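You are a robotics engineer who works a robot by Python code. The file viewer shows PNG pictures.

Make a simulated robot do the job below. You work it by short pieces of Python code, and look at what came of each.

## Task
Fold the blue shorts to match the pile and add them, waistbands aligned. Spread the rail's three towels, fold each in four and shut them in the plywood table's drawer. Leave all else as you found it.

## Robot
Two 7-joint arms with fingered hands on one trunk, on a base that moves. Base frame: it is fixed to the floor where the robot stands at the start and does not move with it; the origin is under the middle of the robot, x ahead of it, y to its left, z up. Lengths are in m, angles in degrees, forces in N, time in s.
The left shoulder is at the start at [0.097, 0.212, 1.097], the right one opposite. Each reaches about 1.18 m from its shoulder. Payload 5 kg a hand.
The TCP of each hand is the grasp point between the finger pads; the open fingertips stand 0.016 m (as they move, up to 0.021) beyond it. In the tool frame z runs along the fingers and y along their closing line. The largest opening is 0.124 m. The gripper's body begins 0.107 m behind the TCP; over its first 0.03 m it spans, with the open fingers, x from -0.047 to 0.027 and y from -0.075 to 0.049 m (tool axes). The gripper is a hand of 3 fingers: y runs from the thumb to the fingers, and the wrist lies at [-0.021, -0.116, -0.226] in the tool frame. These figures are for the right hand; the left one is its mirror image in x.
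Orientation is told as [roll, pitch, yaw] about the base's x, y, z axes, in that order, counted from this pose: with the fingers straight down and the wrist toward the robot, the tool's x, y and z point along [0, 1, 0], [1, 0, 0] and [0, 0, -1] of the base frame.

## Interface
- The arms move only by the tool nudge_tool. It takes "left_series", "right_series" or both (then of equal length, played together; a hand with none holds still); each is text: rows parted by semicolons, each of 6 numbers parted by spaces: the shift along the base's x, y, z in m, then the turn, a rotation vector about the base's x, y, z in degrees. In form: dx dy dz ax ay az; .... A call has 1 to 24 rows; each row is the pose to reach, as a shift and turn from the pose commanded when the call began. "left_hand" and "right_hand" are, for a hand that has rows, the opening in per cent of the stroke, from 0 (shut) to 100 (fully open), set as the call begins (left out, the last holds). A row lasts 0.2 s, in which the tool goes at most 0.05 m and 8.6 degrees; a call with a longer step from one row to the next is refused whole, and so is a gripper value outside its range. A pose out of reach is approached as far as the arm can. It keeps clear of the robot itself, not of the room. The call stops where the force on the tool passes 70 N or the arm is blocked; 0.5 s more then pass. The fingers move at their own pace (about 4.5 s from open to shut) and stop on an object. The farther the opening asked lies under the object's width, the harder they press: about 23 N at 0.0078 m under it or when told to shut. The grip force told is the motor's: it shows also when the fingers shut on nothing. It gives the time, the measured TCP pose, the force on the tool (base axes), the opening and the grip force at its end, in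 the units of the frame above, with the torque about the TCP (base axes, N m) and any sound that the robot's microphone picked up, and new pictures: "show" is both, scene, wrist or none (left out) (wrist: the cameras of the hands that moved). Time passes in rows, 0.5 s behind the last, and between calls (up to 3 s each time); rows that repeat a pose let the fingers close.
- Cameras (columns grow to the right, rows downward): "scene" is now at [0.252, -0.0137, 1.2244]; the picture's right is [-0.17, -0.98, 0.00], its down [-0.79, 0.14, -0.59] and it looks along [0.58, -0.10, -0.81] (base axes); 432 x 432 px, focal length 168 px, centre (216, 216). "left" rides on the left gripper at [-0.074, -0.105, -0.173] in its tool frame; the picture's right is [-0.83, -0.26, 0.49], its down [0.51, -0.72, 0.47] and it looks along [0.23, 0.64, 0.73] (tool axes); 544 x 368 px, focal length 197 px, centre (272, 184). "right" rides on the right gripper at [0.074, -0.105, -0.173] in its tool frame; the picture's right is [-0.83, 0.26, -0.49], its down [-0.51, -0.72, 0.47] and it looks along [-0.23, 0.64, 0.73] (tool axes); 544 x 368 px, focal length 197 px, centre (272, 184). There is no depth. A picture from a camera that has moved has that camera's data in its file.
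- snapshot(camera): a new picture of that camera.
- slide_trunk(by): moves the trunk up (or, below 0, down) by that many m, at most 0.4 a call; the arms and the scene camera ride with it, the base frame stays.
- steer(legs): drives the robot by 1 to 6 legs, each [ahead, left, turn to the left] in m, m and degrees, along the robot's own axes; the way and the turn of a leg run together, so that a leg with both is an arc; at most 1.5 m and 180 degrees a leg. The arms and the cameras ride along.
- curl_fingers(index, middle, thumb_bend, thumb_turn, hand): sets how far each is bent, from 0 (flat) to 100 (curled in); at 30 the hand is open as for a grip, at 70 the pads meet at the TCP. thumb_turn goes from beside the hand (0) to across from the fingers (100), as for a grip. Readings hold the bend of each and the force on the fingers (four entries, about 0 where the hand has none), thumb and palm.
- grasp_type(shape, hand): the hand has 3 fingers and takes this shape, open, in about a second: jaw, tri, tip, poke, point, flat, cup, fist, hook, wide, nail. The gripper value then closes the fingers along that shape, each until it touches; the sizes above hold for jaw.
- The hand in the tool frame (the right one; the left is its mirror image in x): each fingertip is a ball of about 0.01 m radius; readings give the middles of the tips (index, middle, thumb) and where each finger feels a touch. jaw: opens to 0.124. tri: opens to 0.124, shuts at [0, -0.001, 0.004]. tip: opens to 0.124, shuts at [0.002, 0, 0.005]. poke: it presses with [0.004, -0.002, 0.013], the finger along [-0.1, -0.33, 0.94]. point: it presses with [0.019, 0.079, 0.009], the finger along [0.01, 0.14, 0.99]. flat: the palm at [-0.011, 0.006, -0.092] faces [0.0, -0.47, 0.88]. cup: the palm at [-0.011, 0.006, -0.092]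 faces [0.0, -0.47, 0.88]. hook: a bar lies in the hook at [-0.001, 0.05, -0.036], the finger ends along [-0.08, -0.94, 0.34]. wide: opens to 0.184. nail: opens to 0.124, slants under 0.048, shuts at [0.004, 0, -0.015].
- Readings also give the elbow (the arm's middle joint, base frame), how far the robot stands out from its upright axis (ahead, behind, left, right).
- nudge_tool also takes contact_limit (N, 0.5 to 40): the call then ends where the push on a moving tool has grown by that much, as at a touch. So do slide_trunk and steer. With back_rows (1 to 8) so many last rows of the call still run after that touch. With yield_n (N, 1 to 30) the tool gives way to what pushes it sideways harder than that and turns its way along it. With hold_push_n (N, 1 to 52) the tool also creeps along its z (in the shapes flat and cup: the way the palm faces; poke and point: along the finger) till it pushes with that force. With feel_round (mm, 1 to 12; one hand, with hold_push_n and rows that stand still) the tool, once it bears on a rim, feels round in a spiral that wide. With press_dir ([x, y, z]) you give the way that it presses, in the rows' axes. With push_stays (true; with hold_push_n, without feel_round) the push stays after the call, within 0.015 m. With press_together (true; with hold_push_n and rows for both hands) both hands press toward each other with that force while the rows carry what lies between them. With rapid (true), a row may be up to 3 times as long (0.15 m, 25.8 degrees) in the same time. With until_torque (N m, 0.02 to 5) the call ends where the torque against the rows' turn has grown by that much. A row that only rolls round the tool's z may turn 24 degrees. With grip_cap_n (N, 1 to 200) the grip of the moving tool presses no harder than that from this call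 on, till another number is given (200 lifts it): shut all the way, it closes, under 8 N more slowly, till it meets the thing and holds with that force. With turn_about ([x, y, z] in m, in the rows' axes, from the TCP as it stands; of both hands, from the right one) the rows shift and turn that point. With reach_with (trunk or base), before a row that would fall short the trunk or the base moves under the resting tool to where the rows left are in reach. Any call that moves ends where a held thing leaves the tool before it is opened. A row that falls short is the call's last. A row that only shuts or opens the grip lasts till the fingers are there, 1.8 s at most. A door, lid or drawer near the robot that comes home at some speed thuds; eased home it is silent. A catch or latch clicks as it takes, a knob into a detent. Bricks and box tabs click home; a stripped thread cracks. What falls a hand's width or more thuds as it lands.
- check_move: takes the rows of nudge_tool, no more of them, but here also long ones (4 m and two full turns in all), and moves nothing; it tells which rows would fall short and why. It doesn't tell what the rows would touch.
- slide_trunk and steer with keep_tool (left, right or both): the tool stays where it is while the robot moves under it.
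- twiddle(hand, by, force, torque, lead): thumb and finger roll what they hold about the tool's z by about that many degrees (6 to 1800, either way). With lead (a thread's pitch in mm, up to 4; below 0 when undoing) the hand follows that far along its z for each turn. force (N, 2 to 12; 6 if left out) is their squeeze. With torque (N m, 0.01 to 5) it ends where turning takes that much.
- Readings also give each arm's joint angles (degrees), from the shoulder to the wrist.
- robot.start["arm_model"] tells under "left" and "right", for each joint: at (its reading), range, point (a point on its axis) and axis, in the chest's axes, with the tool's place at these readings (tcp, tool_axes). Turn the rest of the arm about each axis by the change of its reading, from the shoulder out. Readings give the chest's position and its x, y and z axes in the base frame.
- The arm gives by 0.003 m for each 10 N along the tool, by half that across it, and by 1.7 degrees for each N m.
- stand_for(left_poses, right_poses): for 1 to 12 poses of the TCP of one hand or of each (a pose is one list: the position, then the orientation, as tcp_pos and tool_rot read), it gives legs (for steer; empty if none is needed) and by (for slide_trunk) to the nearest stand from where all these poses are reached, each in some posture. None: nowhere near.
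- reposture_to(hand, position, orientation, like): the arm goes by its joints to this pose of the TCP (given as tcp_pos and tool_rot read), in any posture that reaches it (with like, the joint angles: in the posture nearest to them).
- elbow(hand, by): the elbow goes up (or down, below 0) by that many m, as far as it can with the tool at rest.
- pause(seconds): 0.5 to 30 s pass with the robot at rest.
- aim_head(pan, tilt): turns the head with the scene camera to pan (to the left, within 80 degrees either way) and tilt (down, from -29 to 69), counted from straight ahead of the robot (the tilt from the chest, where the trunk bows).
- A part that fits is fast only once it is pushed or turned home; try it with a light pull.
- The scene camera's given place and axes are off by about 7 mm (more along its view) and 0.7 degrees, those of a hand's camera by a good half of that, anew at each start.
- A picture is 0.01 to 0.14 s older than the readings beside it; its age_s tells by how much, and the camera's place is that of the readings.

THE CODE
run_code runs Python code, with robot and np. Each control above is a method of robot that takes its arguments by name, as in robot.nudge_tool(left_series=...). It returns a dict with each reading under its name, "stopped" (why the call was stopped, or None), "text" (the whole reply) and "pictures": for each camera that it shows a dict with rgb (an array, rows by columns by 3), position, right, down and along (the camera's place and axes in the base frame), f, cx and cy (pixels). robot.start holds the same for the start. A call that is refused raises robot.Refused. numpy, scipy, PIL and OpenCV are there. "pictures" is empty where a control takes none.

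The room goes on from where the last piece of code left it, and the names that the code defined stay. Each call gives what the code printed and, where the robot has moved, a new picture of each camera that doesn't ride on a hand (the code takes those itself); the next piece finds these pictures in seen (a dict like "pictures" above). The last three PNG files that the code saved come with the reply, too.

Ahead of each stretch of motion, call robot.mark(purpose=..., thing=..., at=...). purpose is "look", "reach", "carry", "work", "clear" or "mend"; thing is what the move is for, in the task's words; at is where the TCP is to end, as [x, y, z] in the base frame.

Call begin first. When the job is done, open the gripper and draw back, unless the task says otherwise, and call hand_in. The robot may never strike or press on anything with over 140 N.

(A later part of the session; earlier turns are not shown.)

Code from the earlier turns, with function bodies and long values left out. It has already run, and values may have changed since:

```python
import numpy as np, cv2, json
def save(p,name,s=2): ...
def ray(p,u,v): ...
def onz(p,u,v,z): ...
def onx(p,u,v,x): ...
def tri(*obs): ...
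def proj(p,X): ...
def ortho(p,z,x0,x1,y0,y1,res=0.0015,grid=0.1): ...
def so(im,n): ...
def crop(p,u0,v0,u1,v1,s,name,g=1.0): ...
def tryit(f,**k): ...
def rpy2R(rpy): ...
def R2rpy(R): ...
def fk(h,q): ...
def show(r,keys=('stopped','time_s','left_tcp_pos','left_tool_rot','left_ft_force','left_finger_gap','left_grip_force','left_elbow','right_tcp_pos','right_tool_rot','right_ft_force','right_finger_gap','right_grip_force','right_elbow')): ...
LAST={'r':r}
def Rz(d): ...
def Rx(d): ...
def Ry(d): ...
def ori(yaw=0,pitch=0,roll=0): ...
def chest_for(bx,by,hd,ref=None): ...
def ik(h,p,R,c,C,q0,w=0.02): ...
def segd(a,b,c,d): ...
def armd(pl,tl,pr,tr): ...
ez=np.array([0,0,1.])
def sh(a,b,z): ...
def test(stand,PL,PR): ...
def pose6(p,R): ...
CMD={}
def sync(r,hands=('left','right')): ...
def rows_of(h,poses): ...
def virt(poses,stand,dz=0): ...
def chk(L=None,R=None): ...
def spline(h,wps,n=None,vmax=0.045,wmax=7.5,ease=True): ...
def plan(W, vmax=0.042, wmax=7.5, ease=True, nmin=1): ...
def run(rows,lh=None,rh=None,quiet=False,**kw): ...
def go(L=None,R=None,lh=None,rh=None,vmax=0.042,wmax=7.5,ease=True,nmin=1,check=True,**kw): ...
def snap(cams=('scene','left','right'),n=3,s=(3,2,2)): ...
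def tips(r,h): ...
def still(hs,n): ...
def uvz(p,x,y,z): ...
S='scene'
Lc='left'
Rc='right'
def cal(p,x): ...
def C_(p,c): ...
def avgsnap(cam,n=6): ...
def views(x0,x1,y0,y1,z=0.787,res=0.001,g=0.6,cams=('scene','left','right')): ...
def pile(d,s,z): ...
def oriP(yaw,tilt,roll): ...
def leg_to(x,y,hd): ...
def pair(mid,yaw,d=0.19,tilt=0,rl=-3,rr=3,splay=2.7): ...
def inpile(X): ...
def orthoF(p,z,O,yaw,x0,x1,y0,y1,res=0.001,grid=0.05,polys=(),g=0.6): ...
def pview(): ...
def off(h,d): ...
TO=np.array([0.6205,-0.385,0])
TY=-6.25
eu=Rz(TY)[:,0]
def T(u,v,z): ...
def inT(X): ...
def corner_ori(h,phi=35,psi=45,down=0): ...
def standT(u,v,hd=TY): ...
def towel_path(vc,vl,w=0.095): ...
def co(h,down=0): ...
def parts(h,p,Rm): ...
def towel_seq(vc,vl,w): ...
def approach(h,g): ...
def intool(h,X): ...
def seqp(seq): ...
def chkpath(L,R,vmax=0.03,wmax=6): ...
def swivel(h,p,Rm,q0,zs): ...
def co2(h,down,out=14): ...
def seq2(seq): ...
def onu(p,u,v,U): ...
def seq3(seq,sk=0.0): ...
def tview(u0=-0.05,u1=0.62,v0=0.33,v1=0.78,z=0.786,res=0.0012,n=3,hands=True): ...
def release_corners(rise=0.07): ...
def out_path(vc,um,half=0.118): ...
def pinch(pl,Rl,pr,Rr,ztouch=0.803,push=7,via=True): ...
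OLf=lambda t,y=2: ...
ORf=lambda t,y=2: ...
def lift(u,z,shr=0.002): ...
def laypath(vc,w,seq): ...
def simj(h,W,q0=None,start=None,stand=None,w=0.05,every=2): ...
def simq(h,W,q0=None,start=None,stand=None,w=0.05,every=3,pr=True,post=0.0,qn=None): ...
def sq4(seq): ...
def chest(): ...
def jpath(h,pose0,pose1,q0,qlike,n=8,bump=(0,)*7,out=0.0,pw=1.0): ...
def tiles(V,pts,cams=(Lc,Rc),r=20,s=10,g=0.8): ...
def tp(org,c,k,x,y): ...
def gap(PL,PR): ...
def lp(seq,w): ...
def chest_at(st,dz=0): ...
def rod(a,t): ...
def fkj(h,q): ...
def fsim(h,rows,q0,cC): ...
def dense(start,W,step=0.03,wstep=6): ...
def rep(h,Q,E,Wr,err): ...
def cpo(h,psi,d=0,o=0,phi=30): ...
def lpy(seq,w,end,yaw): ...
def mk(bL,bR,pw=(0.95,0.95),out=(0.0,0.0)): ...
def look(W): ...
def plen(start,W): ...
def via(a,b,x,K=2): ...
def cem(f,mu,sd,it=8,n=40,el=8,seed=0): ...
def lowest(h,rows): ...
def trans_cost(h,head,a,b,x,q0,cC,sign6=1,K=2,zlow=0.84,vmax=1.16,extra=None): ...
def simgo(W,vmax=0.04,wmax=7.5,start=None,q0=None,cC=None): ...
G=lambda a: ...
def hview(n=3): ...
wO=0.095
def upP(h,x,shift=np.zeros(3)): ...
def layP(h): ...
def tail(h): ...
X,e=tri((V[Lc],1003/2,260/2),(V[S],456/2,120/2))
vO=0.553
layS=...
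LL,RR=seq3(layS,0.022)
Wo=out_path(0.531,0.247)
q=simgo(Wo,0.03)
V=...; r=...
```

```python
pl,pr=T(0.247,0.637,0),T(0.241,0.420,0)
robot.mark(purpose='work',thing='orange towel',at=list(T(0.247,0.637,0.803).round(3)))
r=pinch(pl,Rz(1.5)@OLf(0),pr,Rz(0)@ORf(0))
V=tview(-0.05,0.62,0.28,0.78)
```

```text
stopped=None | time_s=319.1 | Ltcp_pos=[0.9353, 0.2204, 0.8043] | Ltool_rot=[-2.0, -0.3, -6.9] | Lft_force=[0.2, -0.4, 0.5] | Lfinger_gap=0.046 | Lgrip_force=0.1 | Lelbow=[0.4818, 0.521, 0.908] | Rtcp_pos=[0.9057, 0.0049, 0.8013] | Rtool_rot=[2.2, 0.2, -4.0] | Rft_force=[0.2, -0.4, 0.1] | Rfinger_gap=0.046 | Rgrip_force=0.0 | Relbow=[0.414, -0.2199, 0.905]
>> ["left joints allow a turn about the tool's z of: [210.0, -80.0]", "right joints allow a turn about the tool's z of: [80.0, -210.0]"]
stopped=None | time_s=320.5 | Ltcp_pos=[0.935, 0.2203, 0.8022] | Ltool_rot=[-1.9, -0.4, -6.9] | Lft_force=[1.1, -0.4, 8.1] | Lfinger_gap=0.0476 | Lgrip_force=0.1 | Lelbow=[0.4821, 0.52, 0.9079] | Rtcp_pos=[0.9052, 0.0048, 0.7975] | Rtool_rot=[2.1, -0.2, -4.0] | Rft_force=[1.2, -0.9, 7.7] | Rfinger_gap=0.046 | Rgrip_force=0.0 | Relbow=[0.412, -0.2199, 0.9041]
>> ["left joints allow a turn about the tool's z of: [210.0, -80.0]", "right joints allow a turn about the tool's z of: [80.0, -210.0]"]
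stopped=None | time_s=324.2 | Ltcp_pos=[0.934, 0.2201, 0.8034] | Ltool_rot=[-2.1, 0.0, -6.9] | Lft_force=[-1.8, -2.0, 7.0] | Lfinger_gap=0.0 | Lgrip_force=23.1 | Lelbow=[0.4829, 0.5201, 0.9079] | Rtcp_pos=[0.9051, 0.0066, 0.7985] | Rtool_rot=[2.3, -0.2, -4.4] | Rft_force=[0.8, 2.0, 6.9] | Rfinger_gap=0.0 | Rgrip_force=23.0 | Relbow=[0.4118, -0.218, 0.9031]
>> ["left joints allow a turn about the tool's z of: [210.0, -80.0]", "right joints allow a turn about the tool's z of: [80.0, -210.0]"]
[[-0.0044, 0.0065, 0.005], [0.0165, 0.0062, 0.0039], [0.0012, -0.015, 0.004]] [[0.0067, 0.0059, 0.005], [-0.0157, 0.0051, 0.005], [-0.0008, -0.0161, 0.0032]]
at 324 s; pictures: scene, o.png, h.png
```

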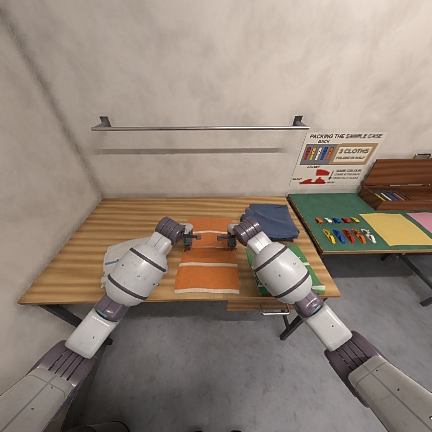

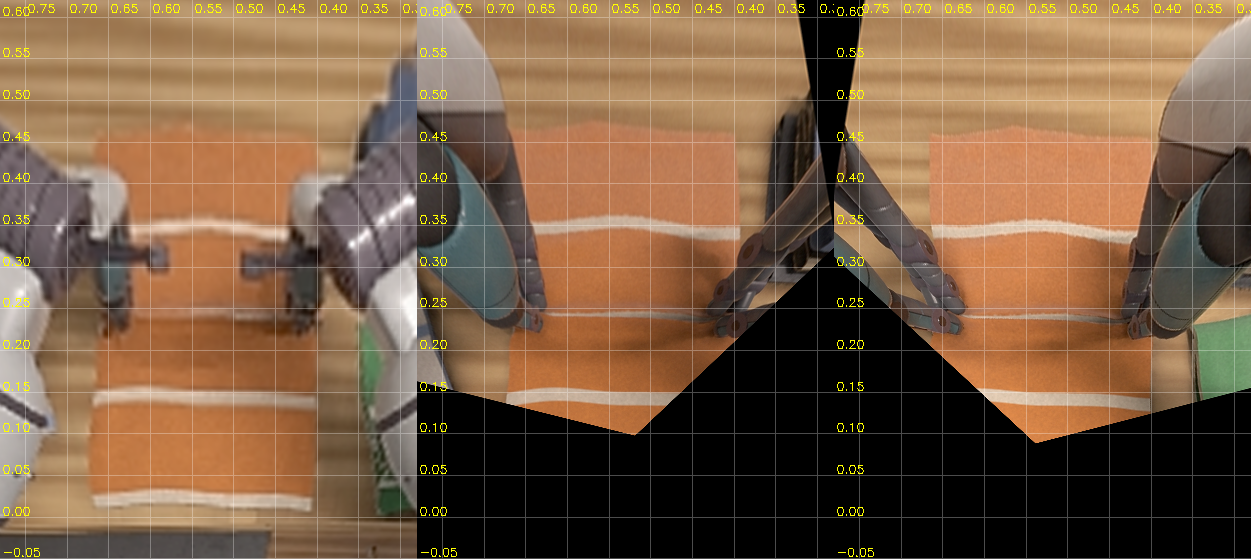

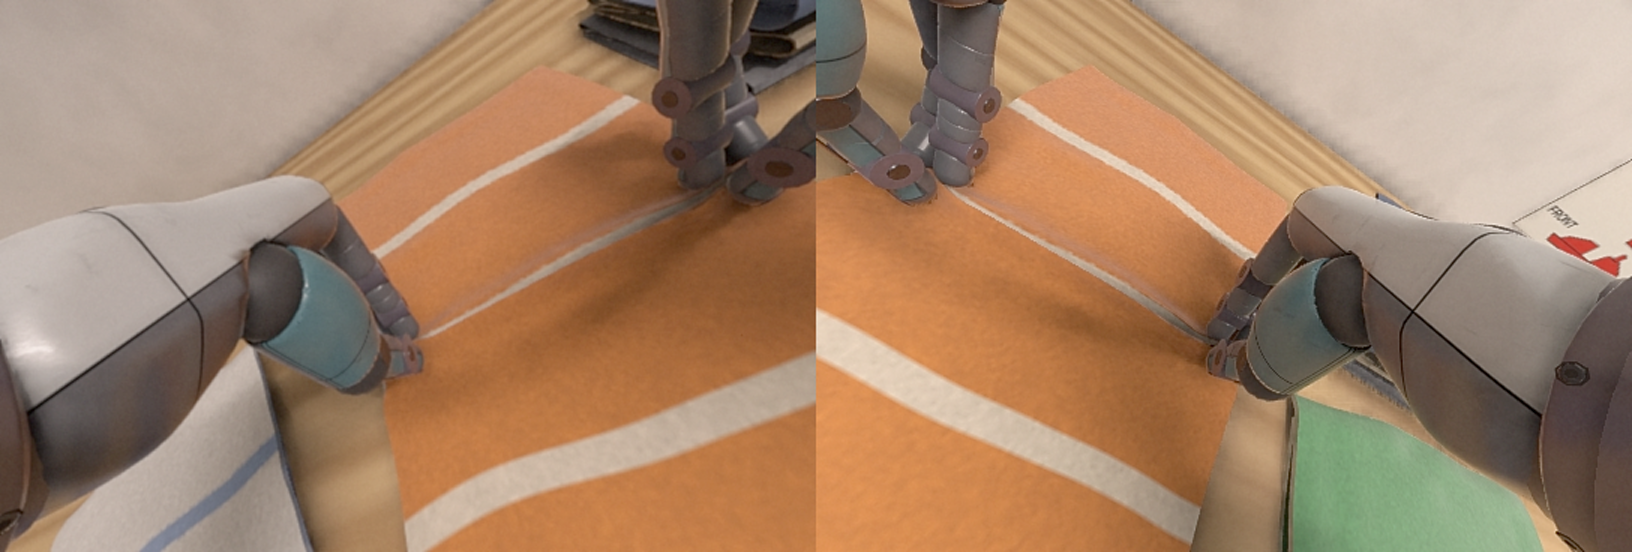

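```python
a,b=inT(CMD[Lc][0]),inT(CMD[Rc][0]); vc=(a[1]+b[1])/2; wH=np.linalg.norm((a-b)[:2])/2-0.0007; print(a,b,vc,wH)
L0=[(T(a[0],a[1]-0.0005,0.85),CMD[Lc][1])]; R0=[(T(b[0],b[1]+0.0005,0.847),CMD[Rc][1])]
L1,R1=lp([(0.255,vc,1.0,2),(0.31,vc+0.003,1.06,6),(0.40,vc+0.005,1.05,12)],wH)
q=simgo({Lc:L0+L1,Rc:R0+R1},0.026)
robot.mark(purpose='work',thing='orange towel',at=list(L1[-1][0].round(3)))
r=go(L=L0+L1,R=R0+R1,vmax=0.026); sync(r)
V=snap(n=1,s=(2,2,2))
```

```text
[0.2458 0.6356 0.8034] [0.2403 0.4203 0.7985] 0.527944615077573 0.10702355824052598
l elb v[0.85,0.89] zmin 0.91 | wrist v<=0.67 z>=1.04 | lim 19 step 4 err 0.0004 end [ 66.  19. -26.  93.  18. -81.  26.] elb [-0.09  0.85  1.01] low 0.812
r elb v[0.14,0.18] zmin 0.91 | wrist v<=0.39 z>=1.04 | lim 17 step 4 err 0.0003 end [ 68.  15. -30.  92.  15. -82.  29.] elb [-0.08  0.18  1.01] low 0.808
stopped=None | time_s=327.8 | Ltcp_pos=[1.0885, 0.2076, 1.0467] | Ltool_rot=[-2.0, -12.0, -7.8] | Lft_force=[0.5, -3.8, -0.5] | Lfinger_gap=0.0 | Lgrip_force=22.7 | Lelbow=[0.624, 0.473, 1.01] | Rtcp_pos=[1.0648, -0.006, 1.0456] | Rtool_rot=[1.9, -11.8, -4.3] | Rft_force=[0.2, 3.0, -0.5] | Rfinger_gap=0.0 | Rgrip_force=23.2 | Relbow=[0.565, -0.194, 1.013]
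>> ["left joints allow a turn about the tool's z of: [190.0, -80.0]", "right joints allow a turn about the tool's z of: [80.0, -190.0]"]
at 330 s; pictures: scene, s.png, l.png, r.png
```

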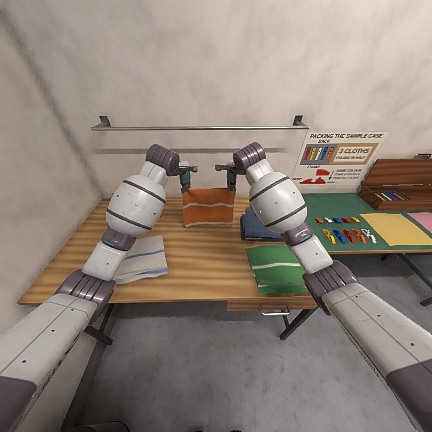

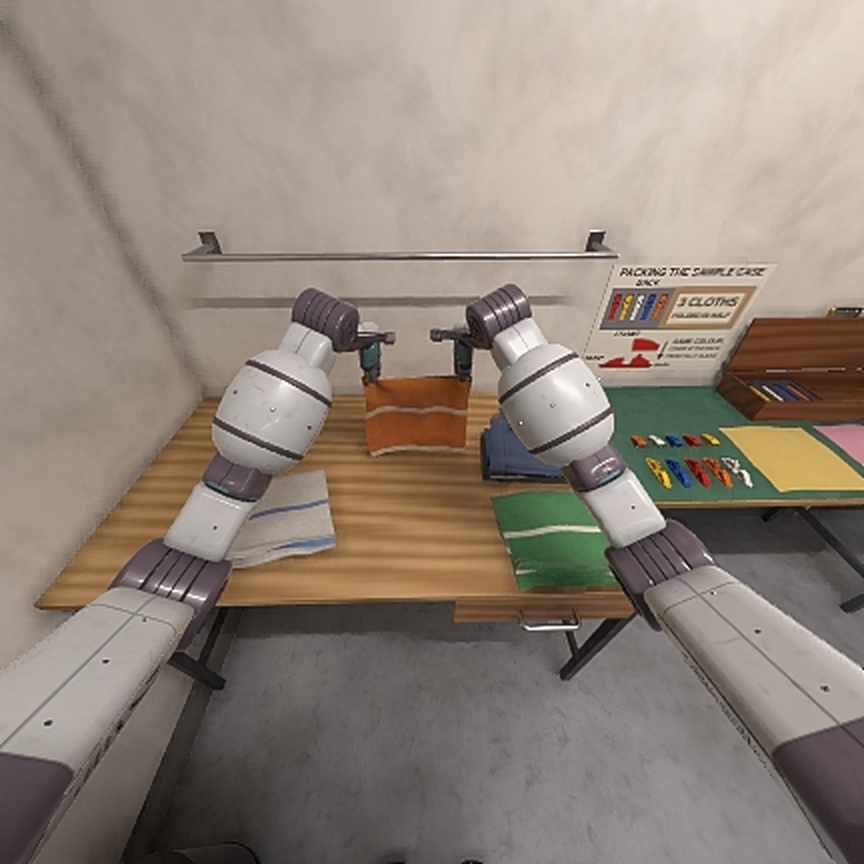

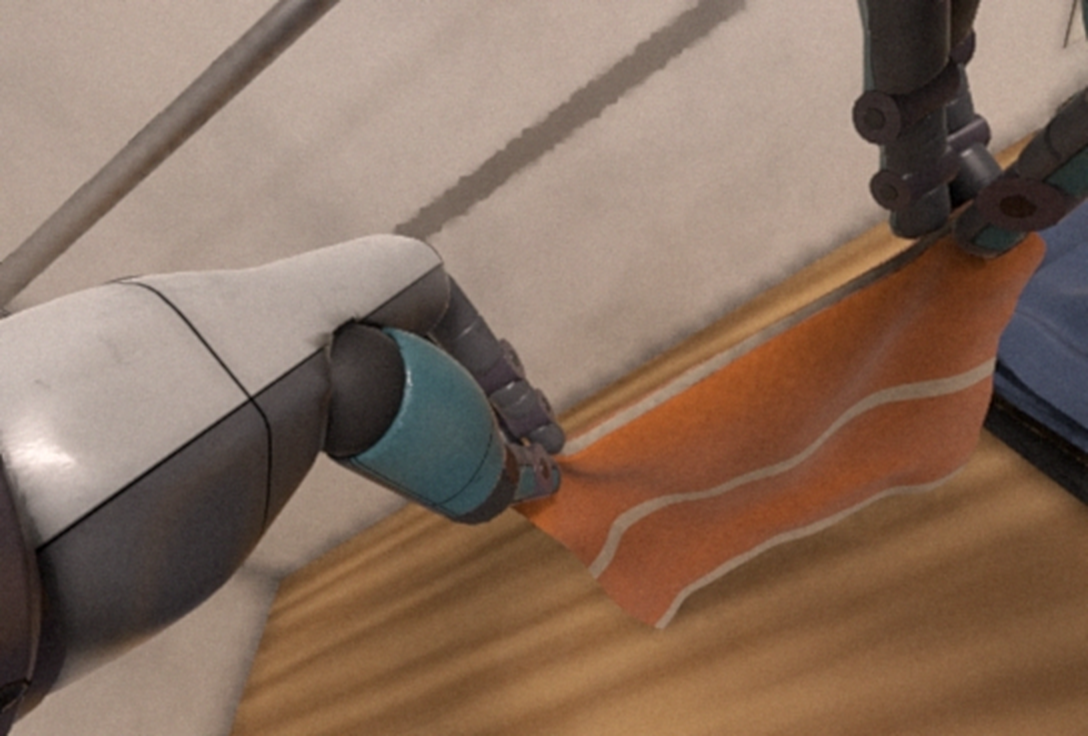

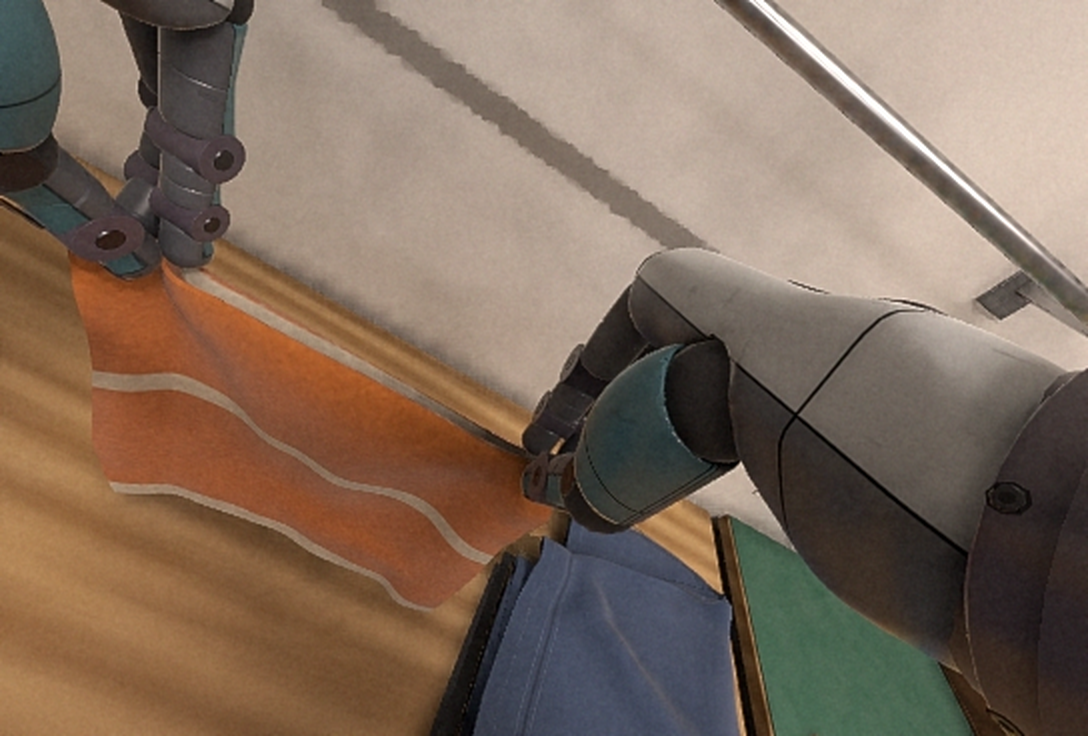

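```python
X,e=tri((V[Lc],660/2,630/2),(V[Rc],112/2,492/2)); print(inT(X).round(3),e)
v2=0.535
L2,R2=lp([(0.378,v2,1.02,13),(0.295,v2,0.99,17),(0.225,v2,0.96,22),(0.135,v2,0.892,32),(0.045,v2,0.813,42)],wH-0.0005)
q=simgo({Lc:L2,Rc:R2},0.022)
robot.mark(purpose='work',thing='orange towel',at=list(L2[-1][0].round(3)))
r=go(L=L2,R=R2,vmax=0.022)
print(r['left_joint angles'],r['right_joint angles'],r['stands out'])
V=tview(-0.05,0.40,0.28,0.78,n=6,res=0.001)
```

```text
[0.38  0.673 0.78 ] [0.0019, 0.0019]
l elb v[0.86,0.93] zmin 0.88 | wrist v<=0.68 z>=0.90 | lim 14 step 6 err 0.0002 end [ -3.  21. -19. 127. -43. -31.  57.] elb [-0.58  0.88  0.88] low 0.774
r elb v[0.09,0.18] zmin 0.87 | wrist v<=0.40 z>=0.90 | lim 16 step 6 err 0.0002 end [  6.  25. -35. 125. -53. -44.  68.] elb [-0.52  0.1   0.87] low 0.774
stopped=None | time_s=334.4 | Ltcp_pos=[0.7342, 0.2474, 0.8125] | Ltool_rot=[-2.9, -42.0, -6.5] | Lft_force=[1.2, -3.8, -0.9] | Lfinger_gap=0.0 | Lgrip_force=23.2 | Lelbow=[0.136, 0.5531, 0.88] | Rtcp_pos=[0.7107, 0.0363, 0.8131] | Rtool_rot=[2.9, -42.2, -6.4] | Rft_force=[-0.1, 2.5, 0.2] | Rfinger_gap=0.0 | Rgrip_force=23.2 | Relbow=[0.114, -0.2291, 0.8741]
>> ["left joints allow a turn about the tool's z of: [300.0, -20.0]", "right joints allow a turn about the tool's z of: [40.0, -300.0]"]
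[-2.6, 21.8, -19.7, 126.8, -43.7, -31.5, 57.9] [5.9, 25.8, -35.2, 125.4, -54.0, -44.9, 68.8] [0.56, 0.26, 0.46, 0.49]
at 335 s; pictures: scene, o.png, h.png
```

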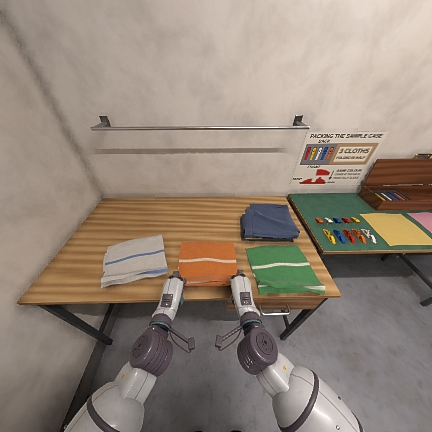

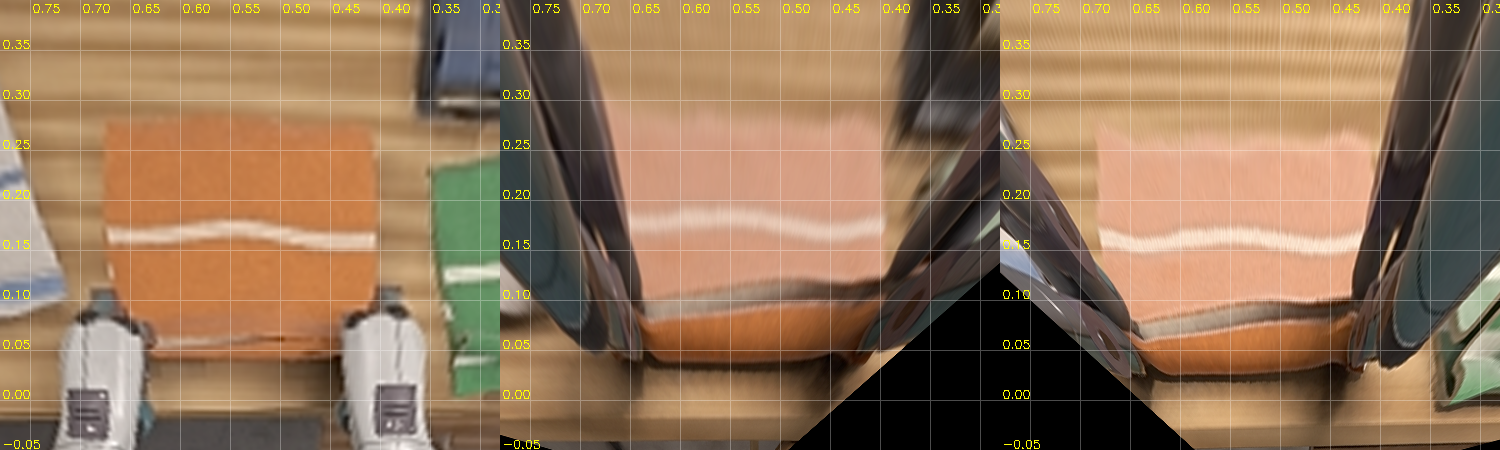

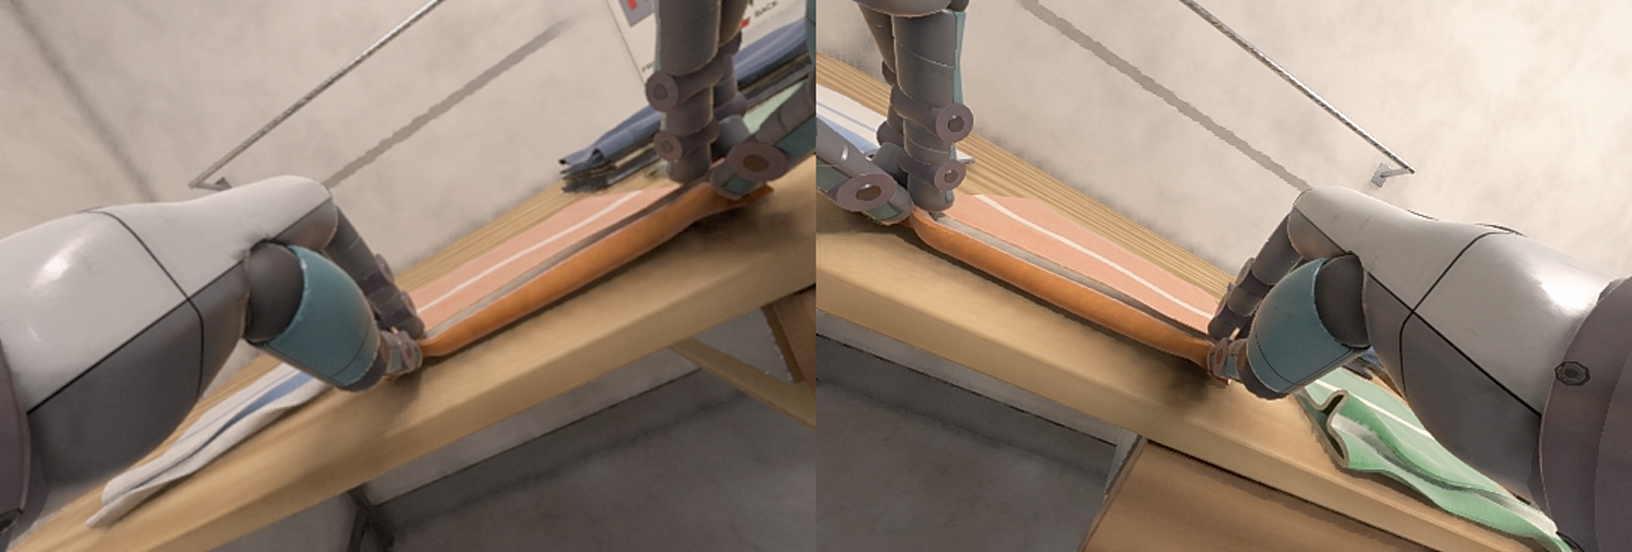

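```python
robot.mark(purpose='clear',thing='orange towel',at=list((CMD[Lc][0]-0.088*eu).round(3)))
r=run({h:[(CMD[h][0]+0.0025*ez*i,CMD[h][1]) for i in (0,0,1,1.5,2)] for h in (Lc,Rc)},lh=22,rh=22)
r=robot.steer(legs=[leg_to(*standT(-0.58,0.50))]); sync(r); show(r); x,y,hd=r['robot x, y, heading']; print(inT([x,y,0]),hd)
V=snap(n=6,s=(3,2,2))
```

```text
stopped=None | time_s=336.6 | Ltcp_pos=[0.7355, 0.2479, 0.8167] | Ltool_rot=[-2.9, -41.8, -6.4] | Lft_force=[1.1, -1.2, -1.7] | Lfinger_gap=0.026 | Lgrip_force=0.1 | Lelbow=[0.1391, 0.555, 0.8812] | Rtcp_pos=[0.712, 0.036, 0.8174] | Rtool_rot=[2.8, -42.1, -6.4] | Rft_force=[-0.3, -0.4, 0.0] | Rfinger_gap=0.028 | Rgrip_force=0.0 | Relbow=[0.116, -0.2299, 0.8738]
>> ["left joints allow a turn about the tool's z of: [300.0, -20.0]", "right joints allow a turn about the tool's z of: [40.0, -300.0]"]
stopped=None | time_s=338.4 | Ltcp_pos=[0.6505, 0.26, 0.817] | Ltool_rot=[-2.9, -41.8, -6.4] | Lft_force=[1.4, -1.3, -1.6] | Lfinger_gap=0.0268 | Lgrip_force=0.0 | Lelbow=[0.0532, 0.5673, 0.8811] | Rtcp_pos=[0.6269, 0.0475, 0.8173] | Rtool_rot=[2.8, -42.1, -6.4] | Rft_force=[-0.1, -0.2, -0.1] | Rfinger_gap=0.028 | Rgrip_force=0.0 | Relbow=[0.0309, -0.2181, 0.8739]
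[-0.5782  0.501   0.    ] -6.3
at 338 s; pictures: scene, s.png, l.png, r.png
```

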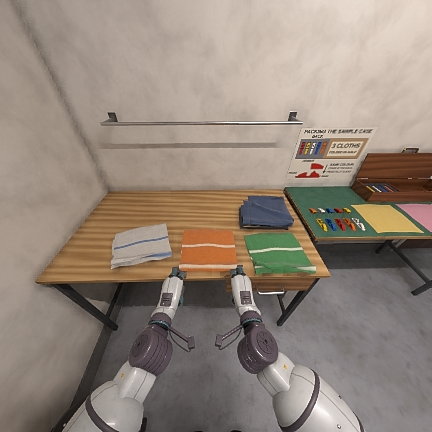

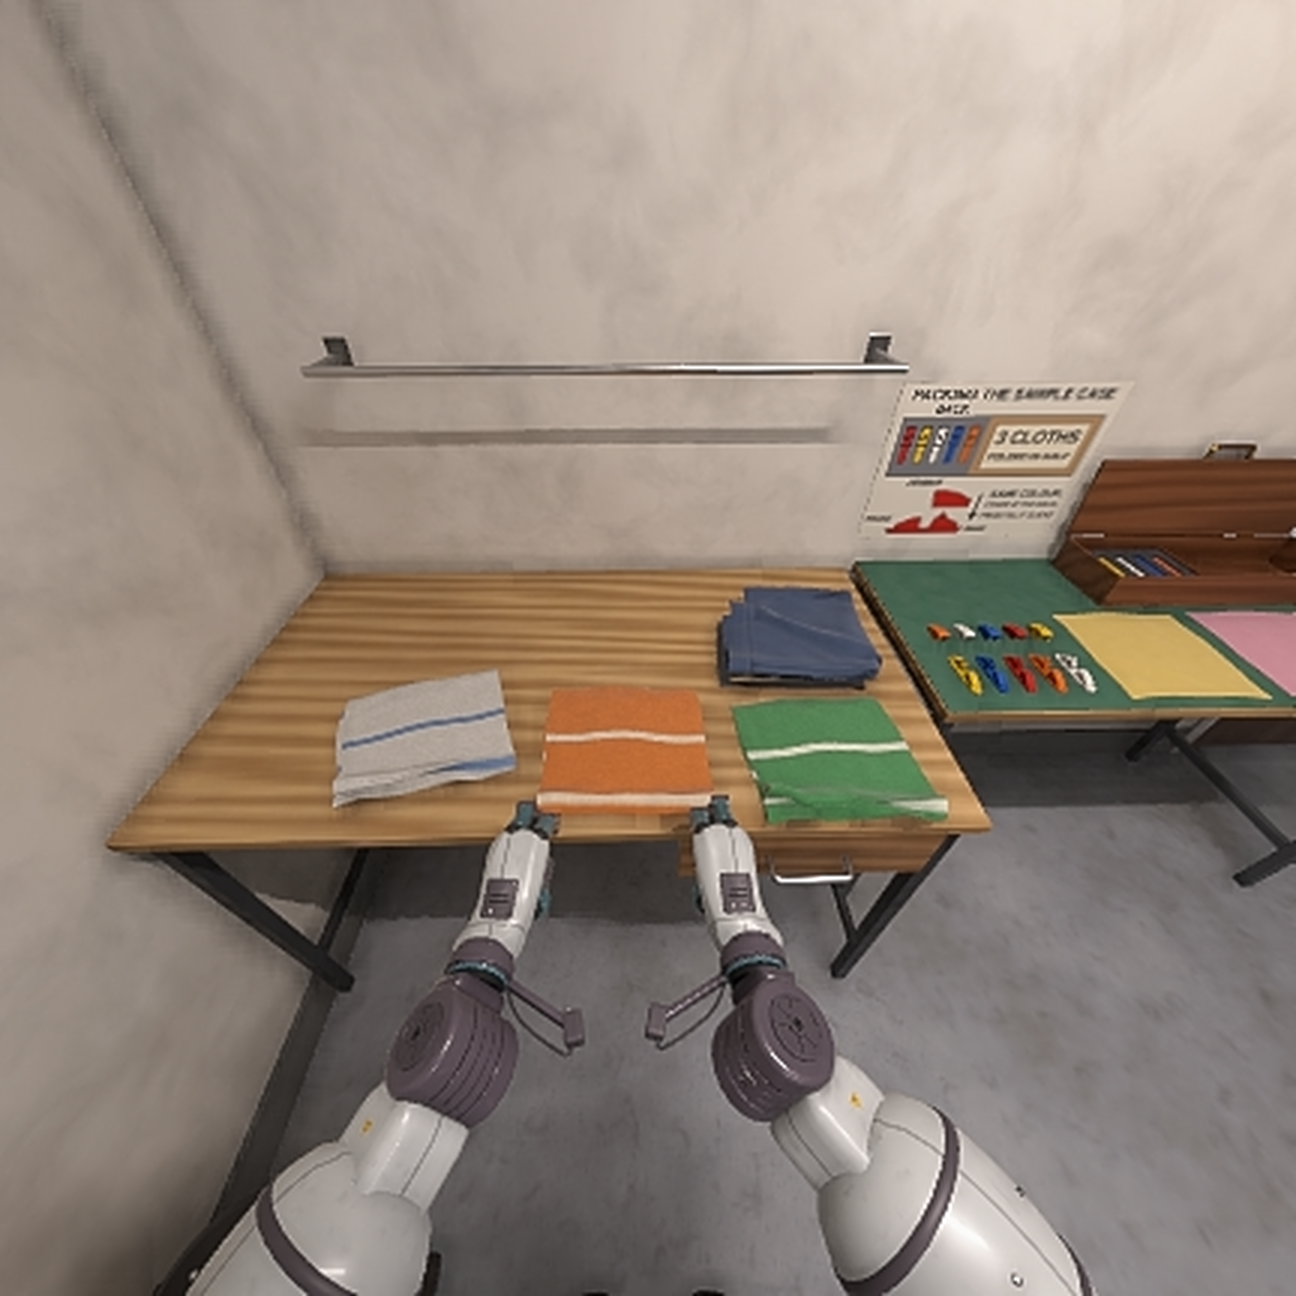

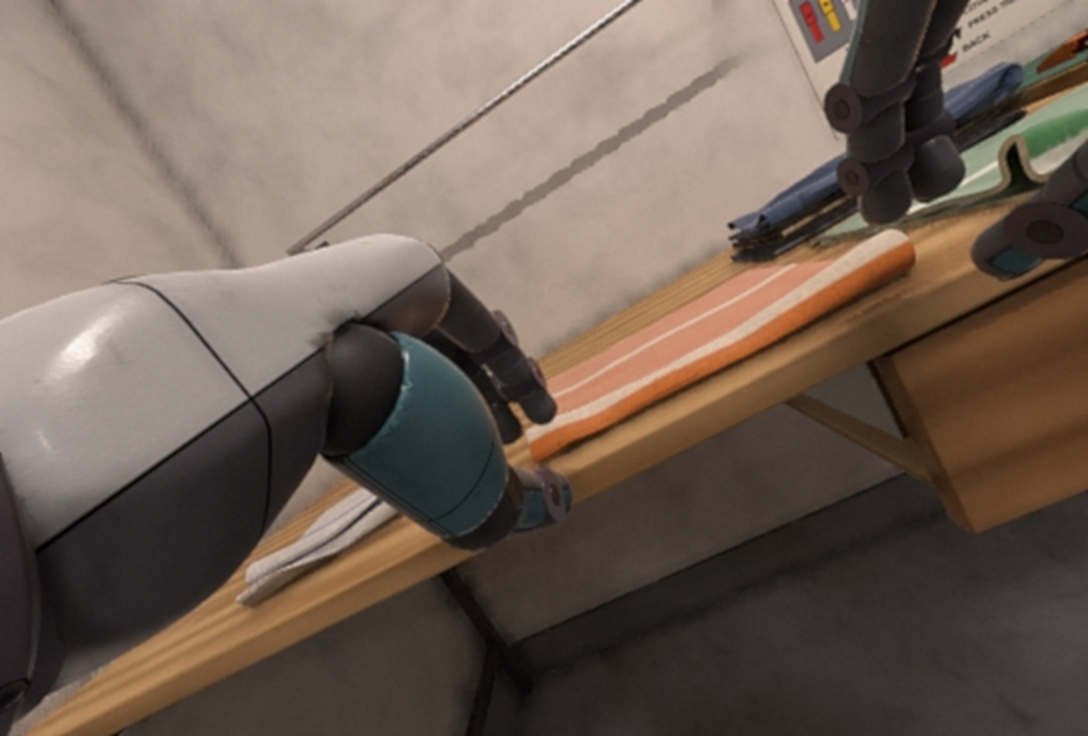

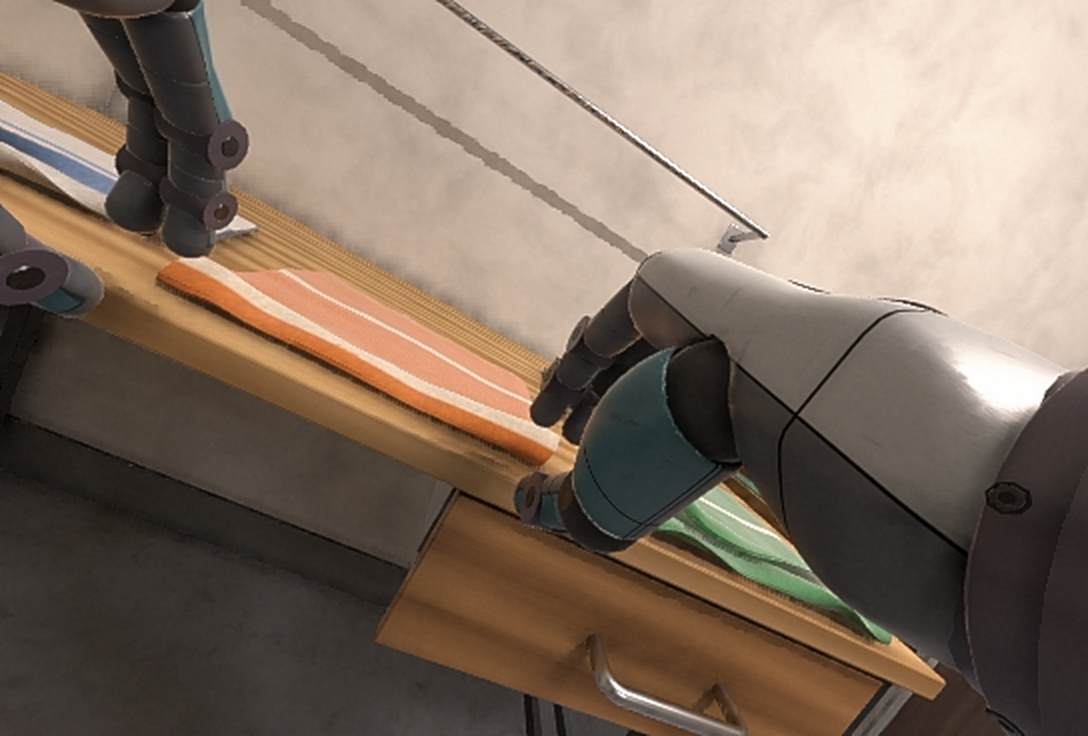

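```python
crop(V[S],220,268,335,300,11,'a.png',0.7)
crop(V[Rc],270,290,400,368,9,'b.png',0.7)
def t2(n,*o):
    X,e=tri(*[(V[c],x/(3 if c==S else 2),y/(3 if c==S else 2)) for c,x,y in o]); print(n,inT(X).round(4),e); return X
t2('front BL',(Rc,376,640),(Lc,975,532),(S,679,877))
t2('front TL',(Rc,458,490),(Lc,893,352))
t2('table corner',(Rc,945,680),(S,990,829))
t2('post L',(Rc,592,640),(S,771,858)); t2('post R',(Rc,718,690),(S,848,858))
t2('bend L',(Rc,606,690),(S,777,880)); t2('bend R',(Rc,738,738),(S,851,878))
```

```text
front BL [0.0014 0.4523 0.6247] [0.0023, 0.002, 0.0014]
front TL [-0.0152  0.4601  0.7602] [0.0014, 0.0014]
table corner [-0.0021  0.0039  0.7802] [0.0011, 0.0011]
post L [0.0052 0.307  0.6818] [0.0012, 0.0012]
post R [0.003  0.1852 0.6845] [0.0014, 0.0014]
bend L [-0.0287  0.3032  0.6786] [0.0005, 0.0005]
bend R [-0.0293  0.1885  0.682 ] [0.0005, 0.0005]
at 338 s; pictures: a.png, b.png
```

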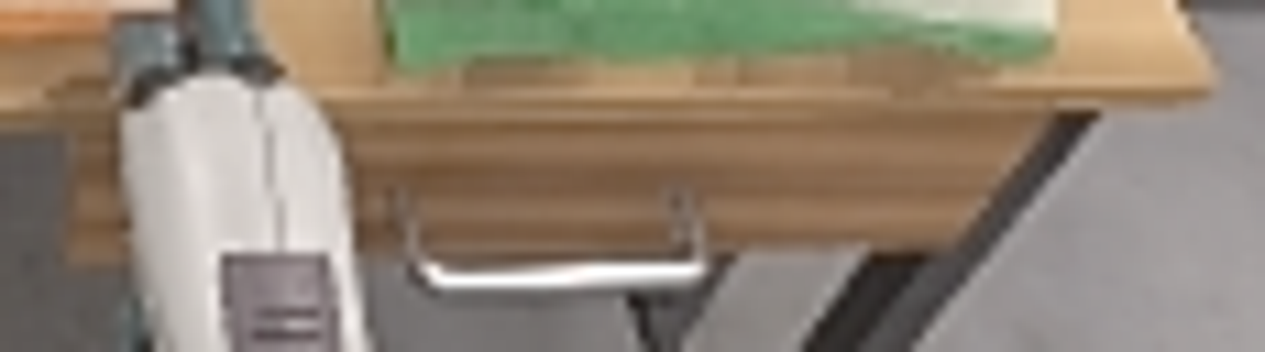

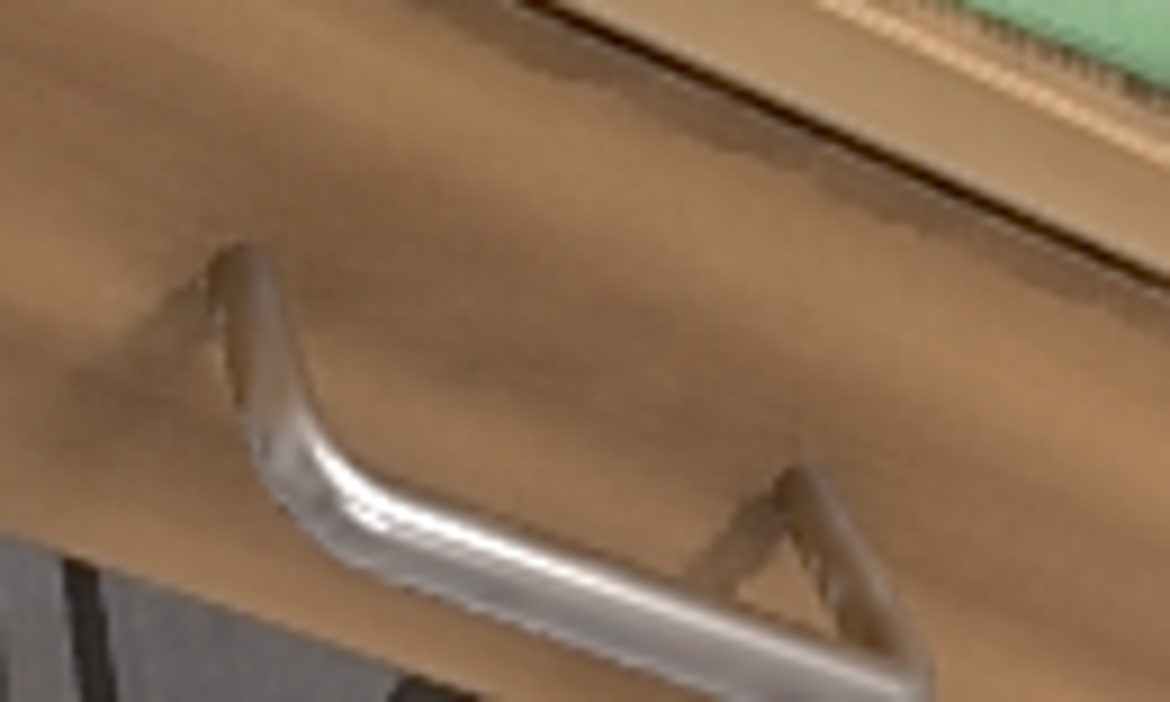

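```python
print(inT(onz(V[Rc],270+600/9,290+600/9,0.681)).round(4), inT(onz(V[S],220+570/11,268+275/11,0.681)).round(4))
HB=T(-0.034,0.246,0.681)
for pit in (55,62,70):
    Rh=ori(TY,pit,0); g=HB+0.005*Rh[:,2]
    Wr_=[(T(-0.085,0.35,0.79),ori(TY,(42+pit)/2,1)),(g-0.055*Rh[:,2],Rh),(g,Rh),(g-0.36*eu,Rh)]
    Q,E,Wr,err=fsim(Rc,dense(CMD[Rc],Wr_),LAST['r']['right_joint angles'],chest()); print(pit,rep(Rc,Q,E,Wr,err),E[-1].round(2),Q[-13].round(0))
    chk(R=Wr_[:3]+[(g-d*eu,Rh) for d in (0.1,0.2,0.25,0.3,0.33,0.36)])
FL=lambda yaw=0,t=0:ori(TY+yaw-90,t,-2)   # left hand, fingers toward the right
FR=lambda yaw=0,t=0:ori(TY+yaw+90,t,2)
Wl=[(T(0.0,0.64,0.885),ori(TY-18,32,-2)),(T(0.235,0.545,0.875),FL())]
Q,E,Wr,err=fsim(Lc,dense(CMD[Lc],Wl),LAST['r']['left_joint angles'],chest()); print(rep(Lc,Q,E,Wr,err),E[-1].round(2)); print(Q[::3].round(0))
```

```text
[-0.0288  0.2473  0.681 ] [-0.0293  0.2437  0.681 ]
55 r elb v[-0.02,0.09] zmin 0.88 | wrist v<=0.38 z>=0.71 | lim 18 step 8 err 0.0000 end [ -31.   42.  -34.  106. -123.  -69.  141.] [-0.79 -0.02  1.05] [   1.   35.  -27.  100. -105.  -39.  131.]
every row is in reach
62 r elb v[-0.01,0.09] zmin 0.88 | wrist v<=0.38 z>=0.68 | lim 19 step 10 err 0.0000 end [ -27.   41.  -36.  101. -128.  -76.  144.] [-0.78 -0.01  1.03] [   4.   35.  -31.   95. -113.  -48.  140.]
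every row is in reach
70 r elb v[0.01,0.10] zmin 0.88 | wrist v<=0.38 z>=0.65 | lim 19 step 11 err 0.0000 end [ -24.   39.  -38.   95. -133.  -84.  147.] [-0.77  0.01  1.01] [   6.   34.  -34.   89. -121.  -57.  147.]
every row is in reach
l elb v[0.89,1.08] zmin 0.89 | wrist v<=0.75 z>=0.93 | lim 12 step 11 err 0.0000 end [ 87.  26. -73.  64. 102. -68. -61.] [-0.11  0.89  1.14]
[[  2.  29. -22. 130. -33. -37.  54.]
 [ 18.  46. -29. 132.  -4. -43.  47.]
 [ 40.  53. -44. 124.  20. -38.  33.]
 [ 63.  53. -62. 112.  51. -34.   7.]
 [ 77.  46. -71.  98.  82. -40. -24.]
 [ 83.  35. -72.  79.  97. -56. -48.]]
at 338 s; pictures: scene
```

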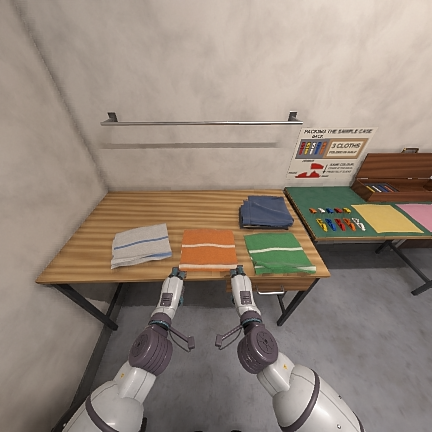

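```python
HB=T(-0.030,0.246,0.681); Rh=ori(TY,58,0); gH=HB+0.004*Rh[:,2]
Wr_=[(T(-0.08,0.345,0.785),ori(TY,51,1)),(gH-0.05*Rh[:,2],Rh)]
q=simgo({Lc:Wl,Rc:Wr_},0.04)
robot.mark(purpose='reach',thing='drawer',at=list(Wr_[-1][0].round(3)))
r=go(L=Wl,R=Wr_,lh=40,rh=24,vmax=0.04)
print(r['left_joint angles'],r['right_joint angles'])
V=snap(n=4,s=(2,2,2))
```

```text
l elb v[0.89,1.09] zmin 0.89 | wrist v<=0.76 z>=0.94 | lim 11 step 16 err 0.0002 end [ 88.  26. -75.  64. 103. -67. -61.] elb [-0.11  0.89  1.14] low 0.799
r elb v[0.02,0.09] zmin 0.88 | wrist v<=0.38 z>=0.73 | lim 18 step 12 err 0.0004 end [  -3.   37.  -27.  105. -107.  -44.  133.] elb [-0.65  0.02  0.93] low 0.657
stopped=None | time_s=341.6 | Ltcp_pos=[0.9123, 0.1304, 0.875] | Ltool_rot=[-2.2, -0.2, -96.3] | Lft_force=[0.1, -0.1, -0.3] | Lfinger_gap=0.0464 | Lgrip_force=0.1 | Lelbow=[0.5921, 0.4968, 1.0979] | Rtcp_pos=[0.5777, -0.1327, 0.7057] | Rtool_rot=[0.5, -57.8, -6.7] | Rft_force=[-0.7, -0.1, 0.3] | Rfinger_gap=0.0304 | Rgrip_force=0.1 | Relbow=[-0.0249, -0.301, 0.9369]
>> ["left joints allow a turn about the tool's z of: [70.0, -230.0]", "right joints allow a turn about the tool's z of: [100.0, -190.0]"]
[80.7, 23.0, -59.6, 63.9, 91.0, -74.7, -60.4] [-3.0, 37.6, -28.0, 105.1, -106.1, -44.2, 132.0]
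at 342 s; pictures: scene, s.png, l.png, r.png
```

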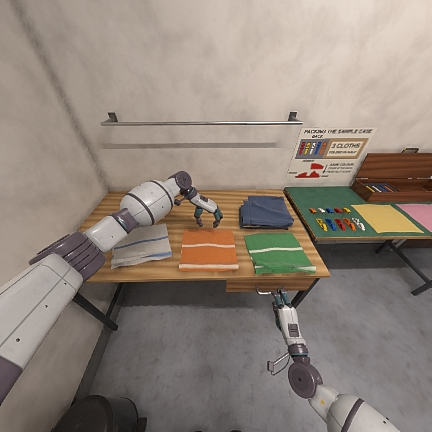

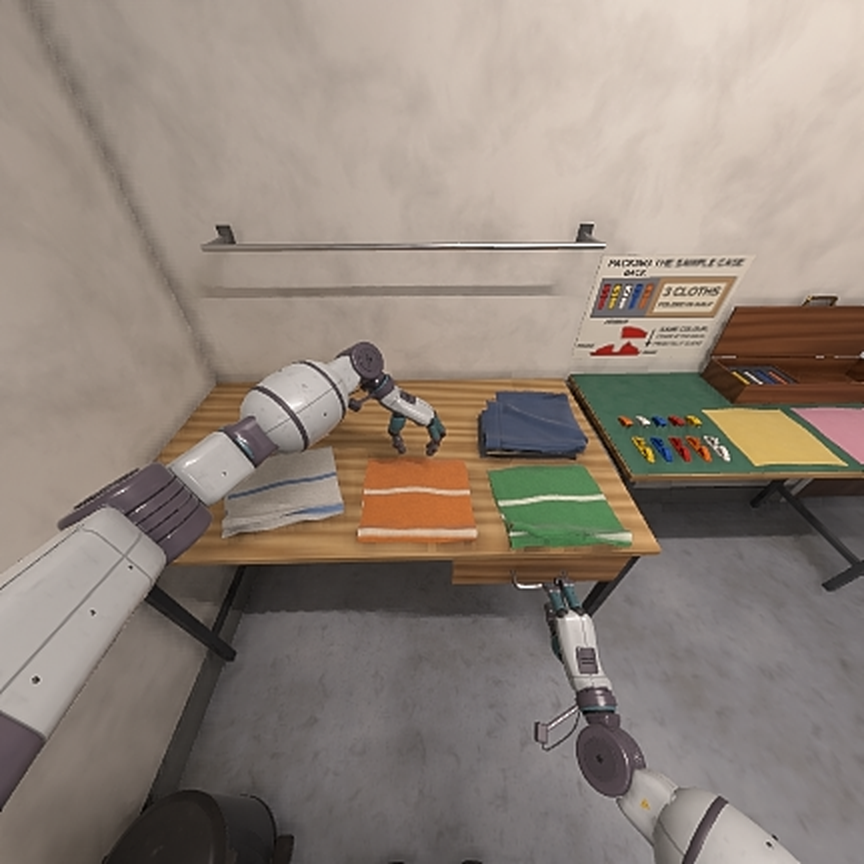

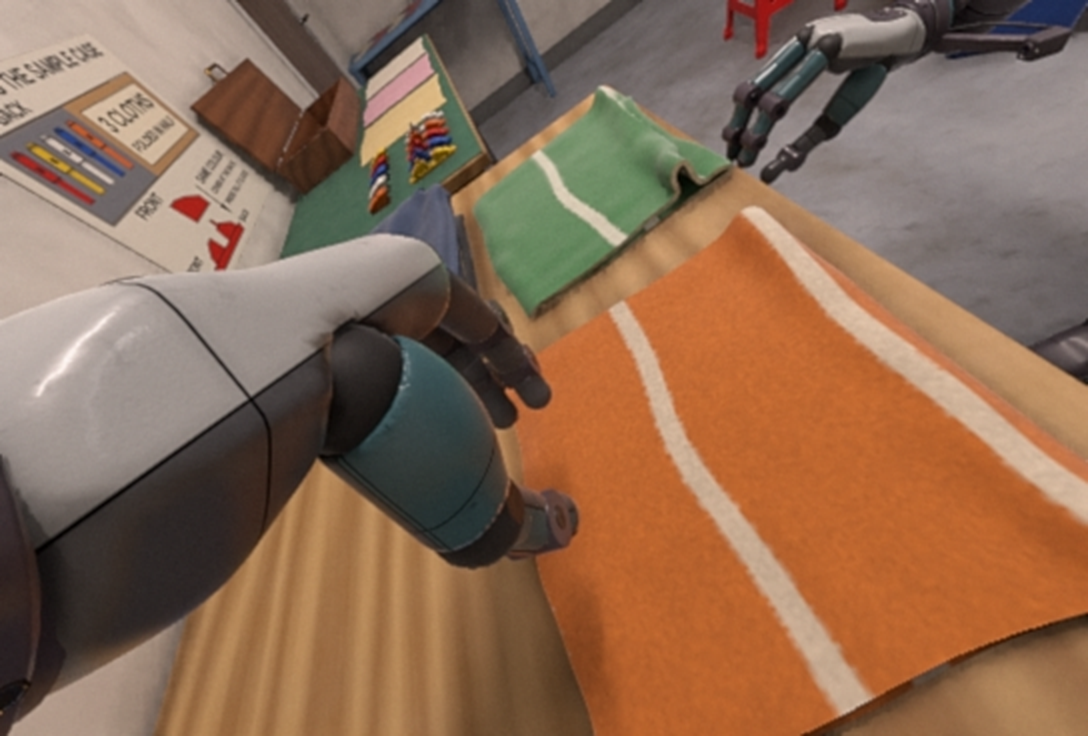

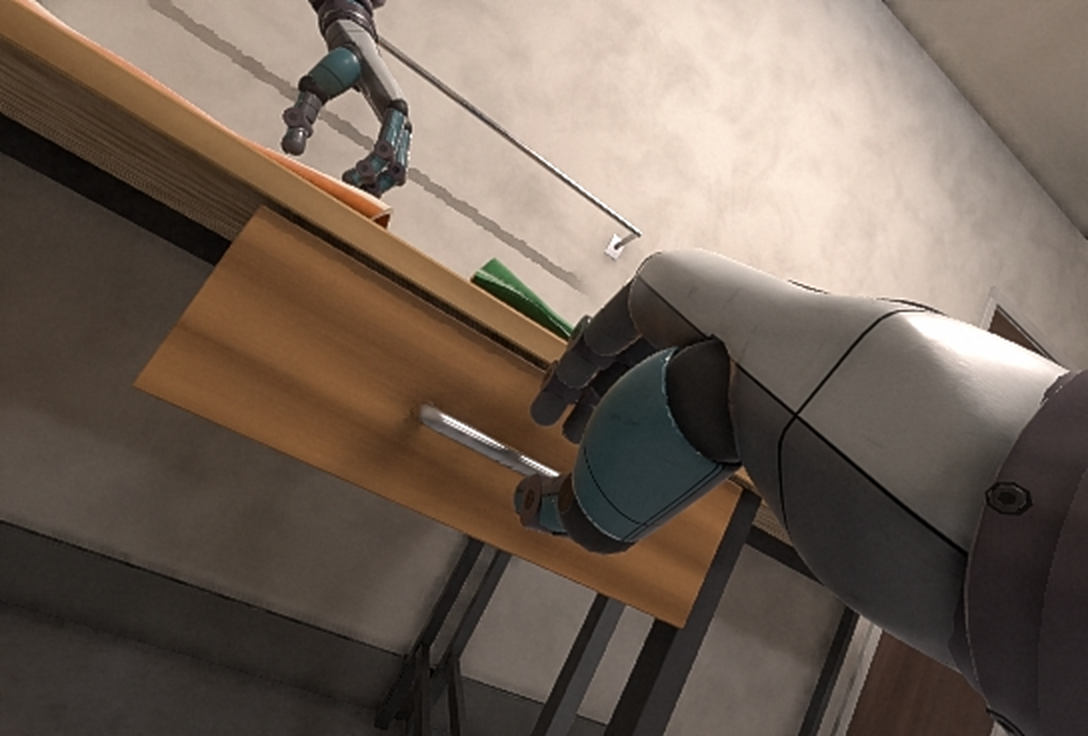

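```python
for px in ((432,417),(500,453),(545,475)): print(onu(V[Rc],px[0]/2,px[1]/2,-0.03).round(4))
for px in ((135,385),(262,206),(682,628),(742,490)): print('front',onu(V[Rc],px[0]/2,px[1]/2,0.003).round(4))
zb=np.mean([onu(V[Rc],x/2,y/2,-0.03)[2] for x,y in ((432,417),(500,453),(545,475))]); print(zb)
```

```text
[-0.03    0.3085  0.6872]
[-0.03    0.261   0.6869]
[-0.03    0.2277  0.6876]
front [0.003  0.4593 0.6239]
front [0.003  0.4597 0.7493]
front [0.003  0.0498 0.6272]
front [0.003  0.0509 0.7492]
0.6872538255725043
at 342 s; pictures: none, as the robot has not moved
```

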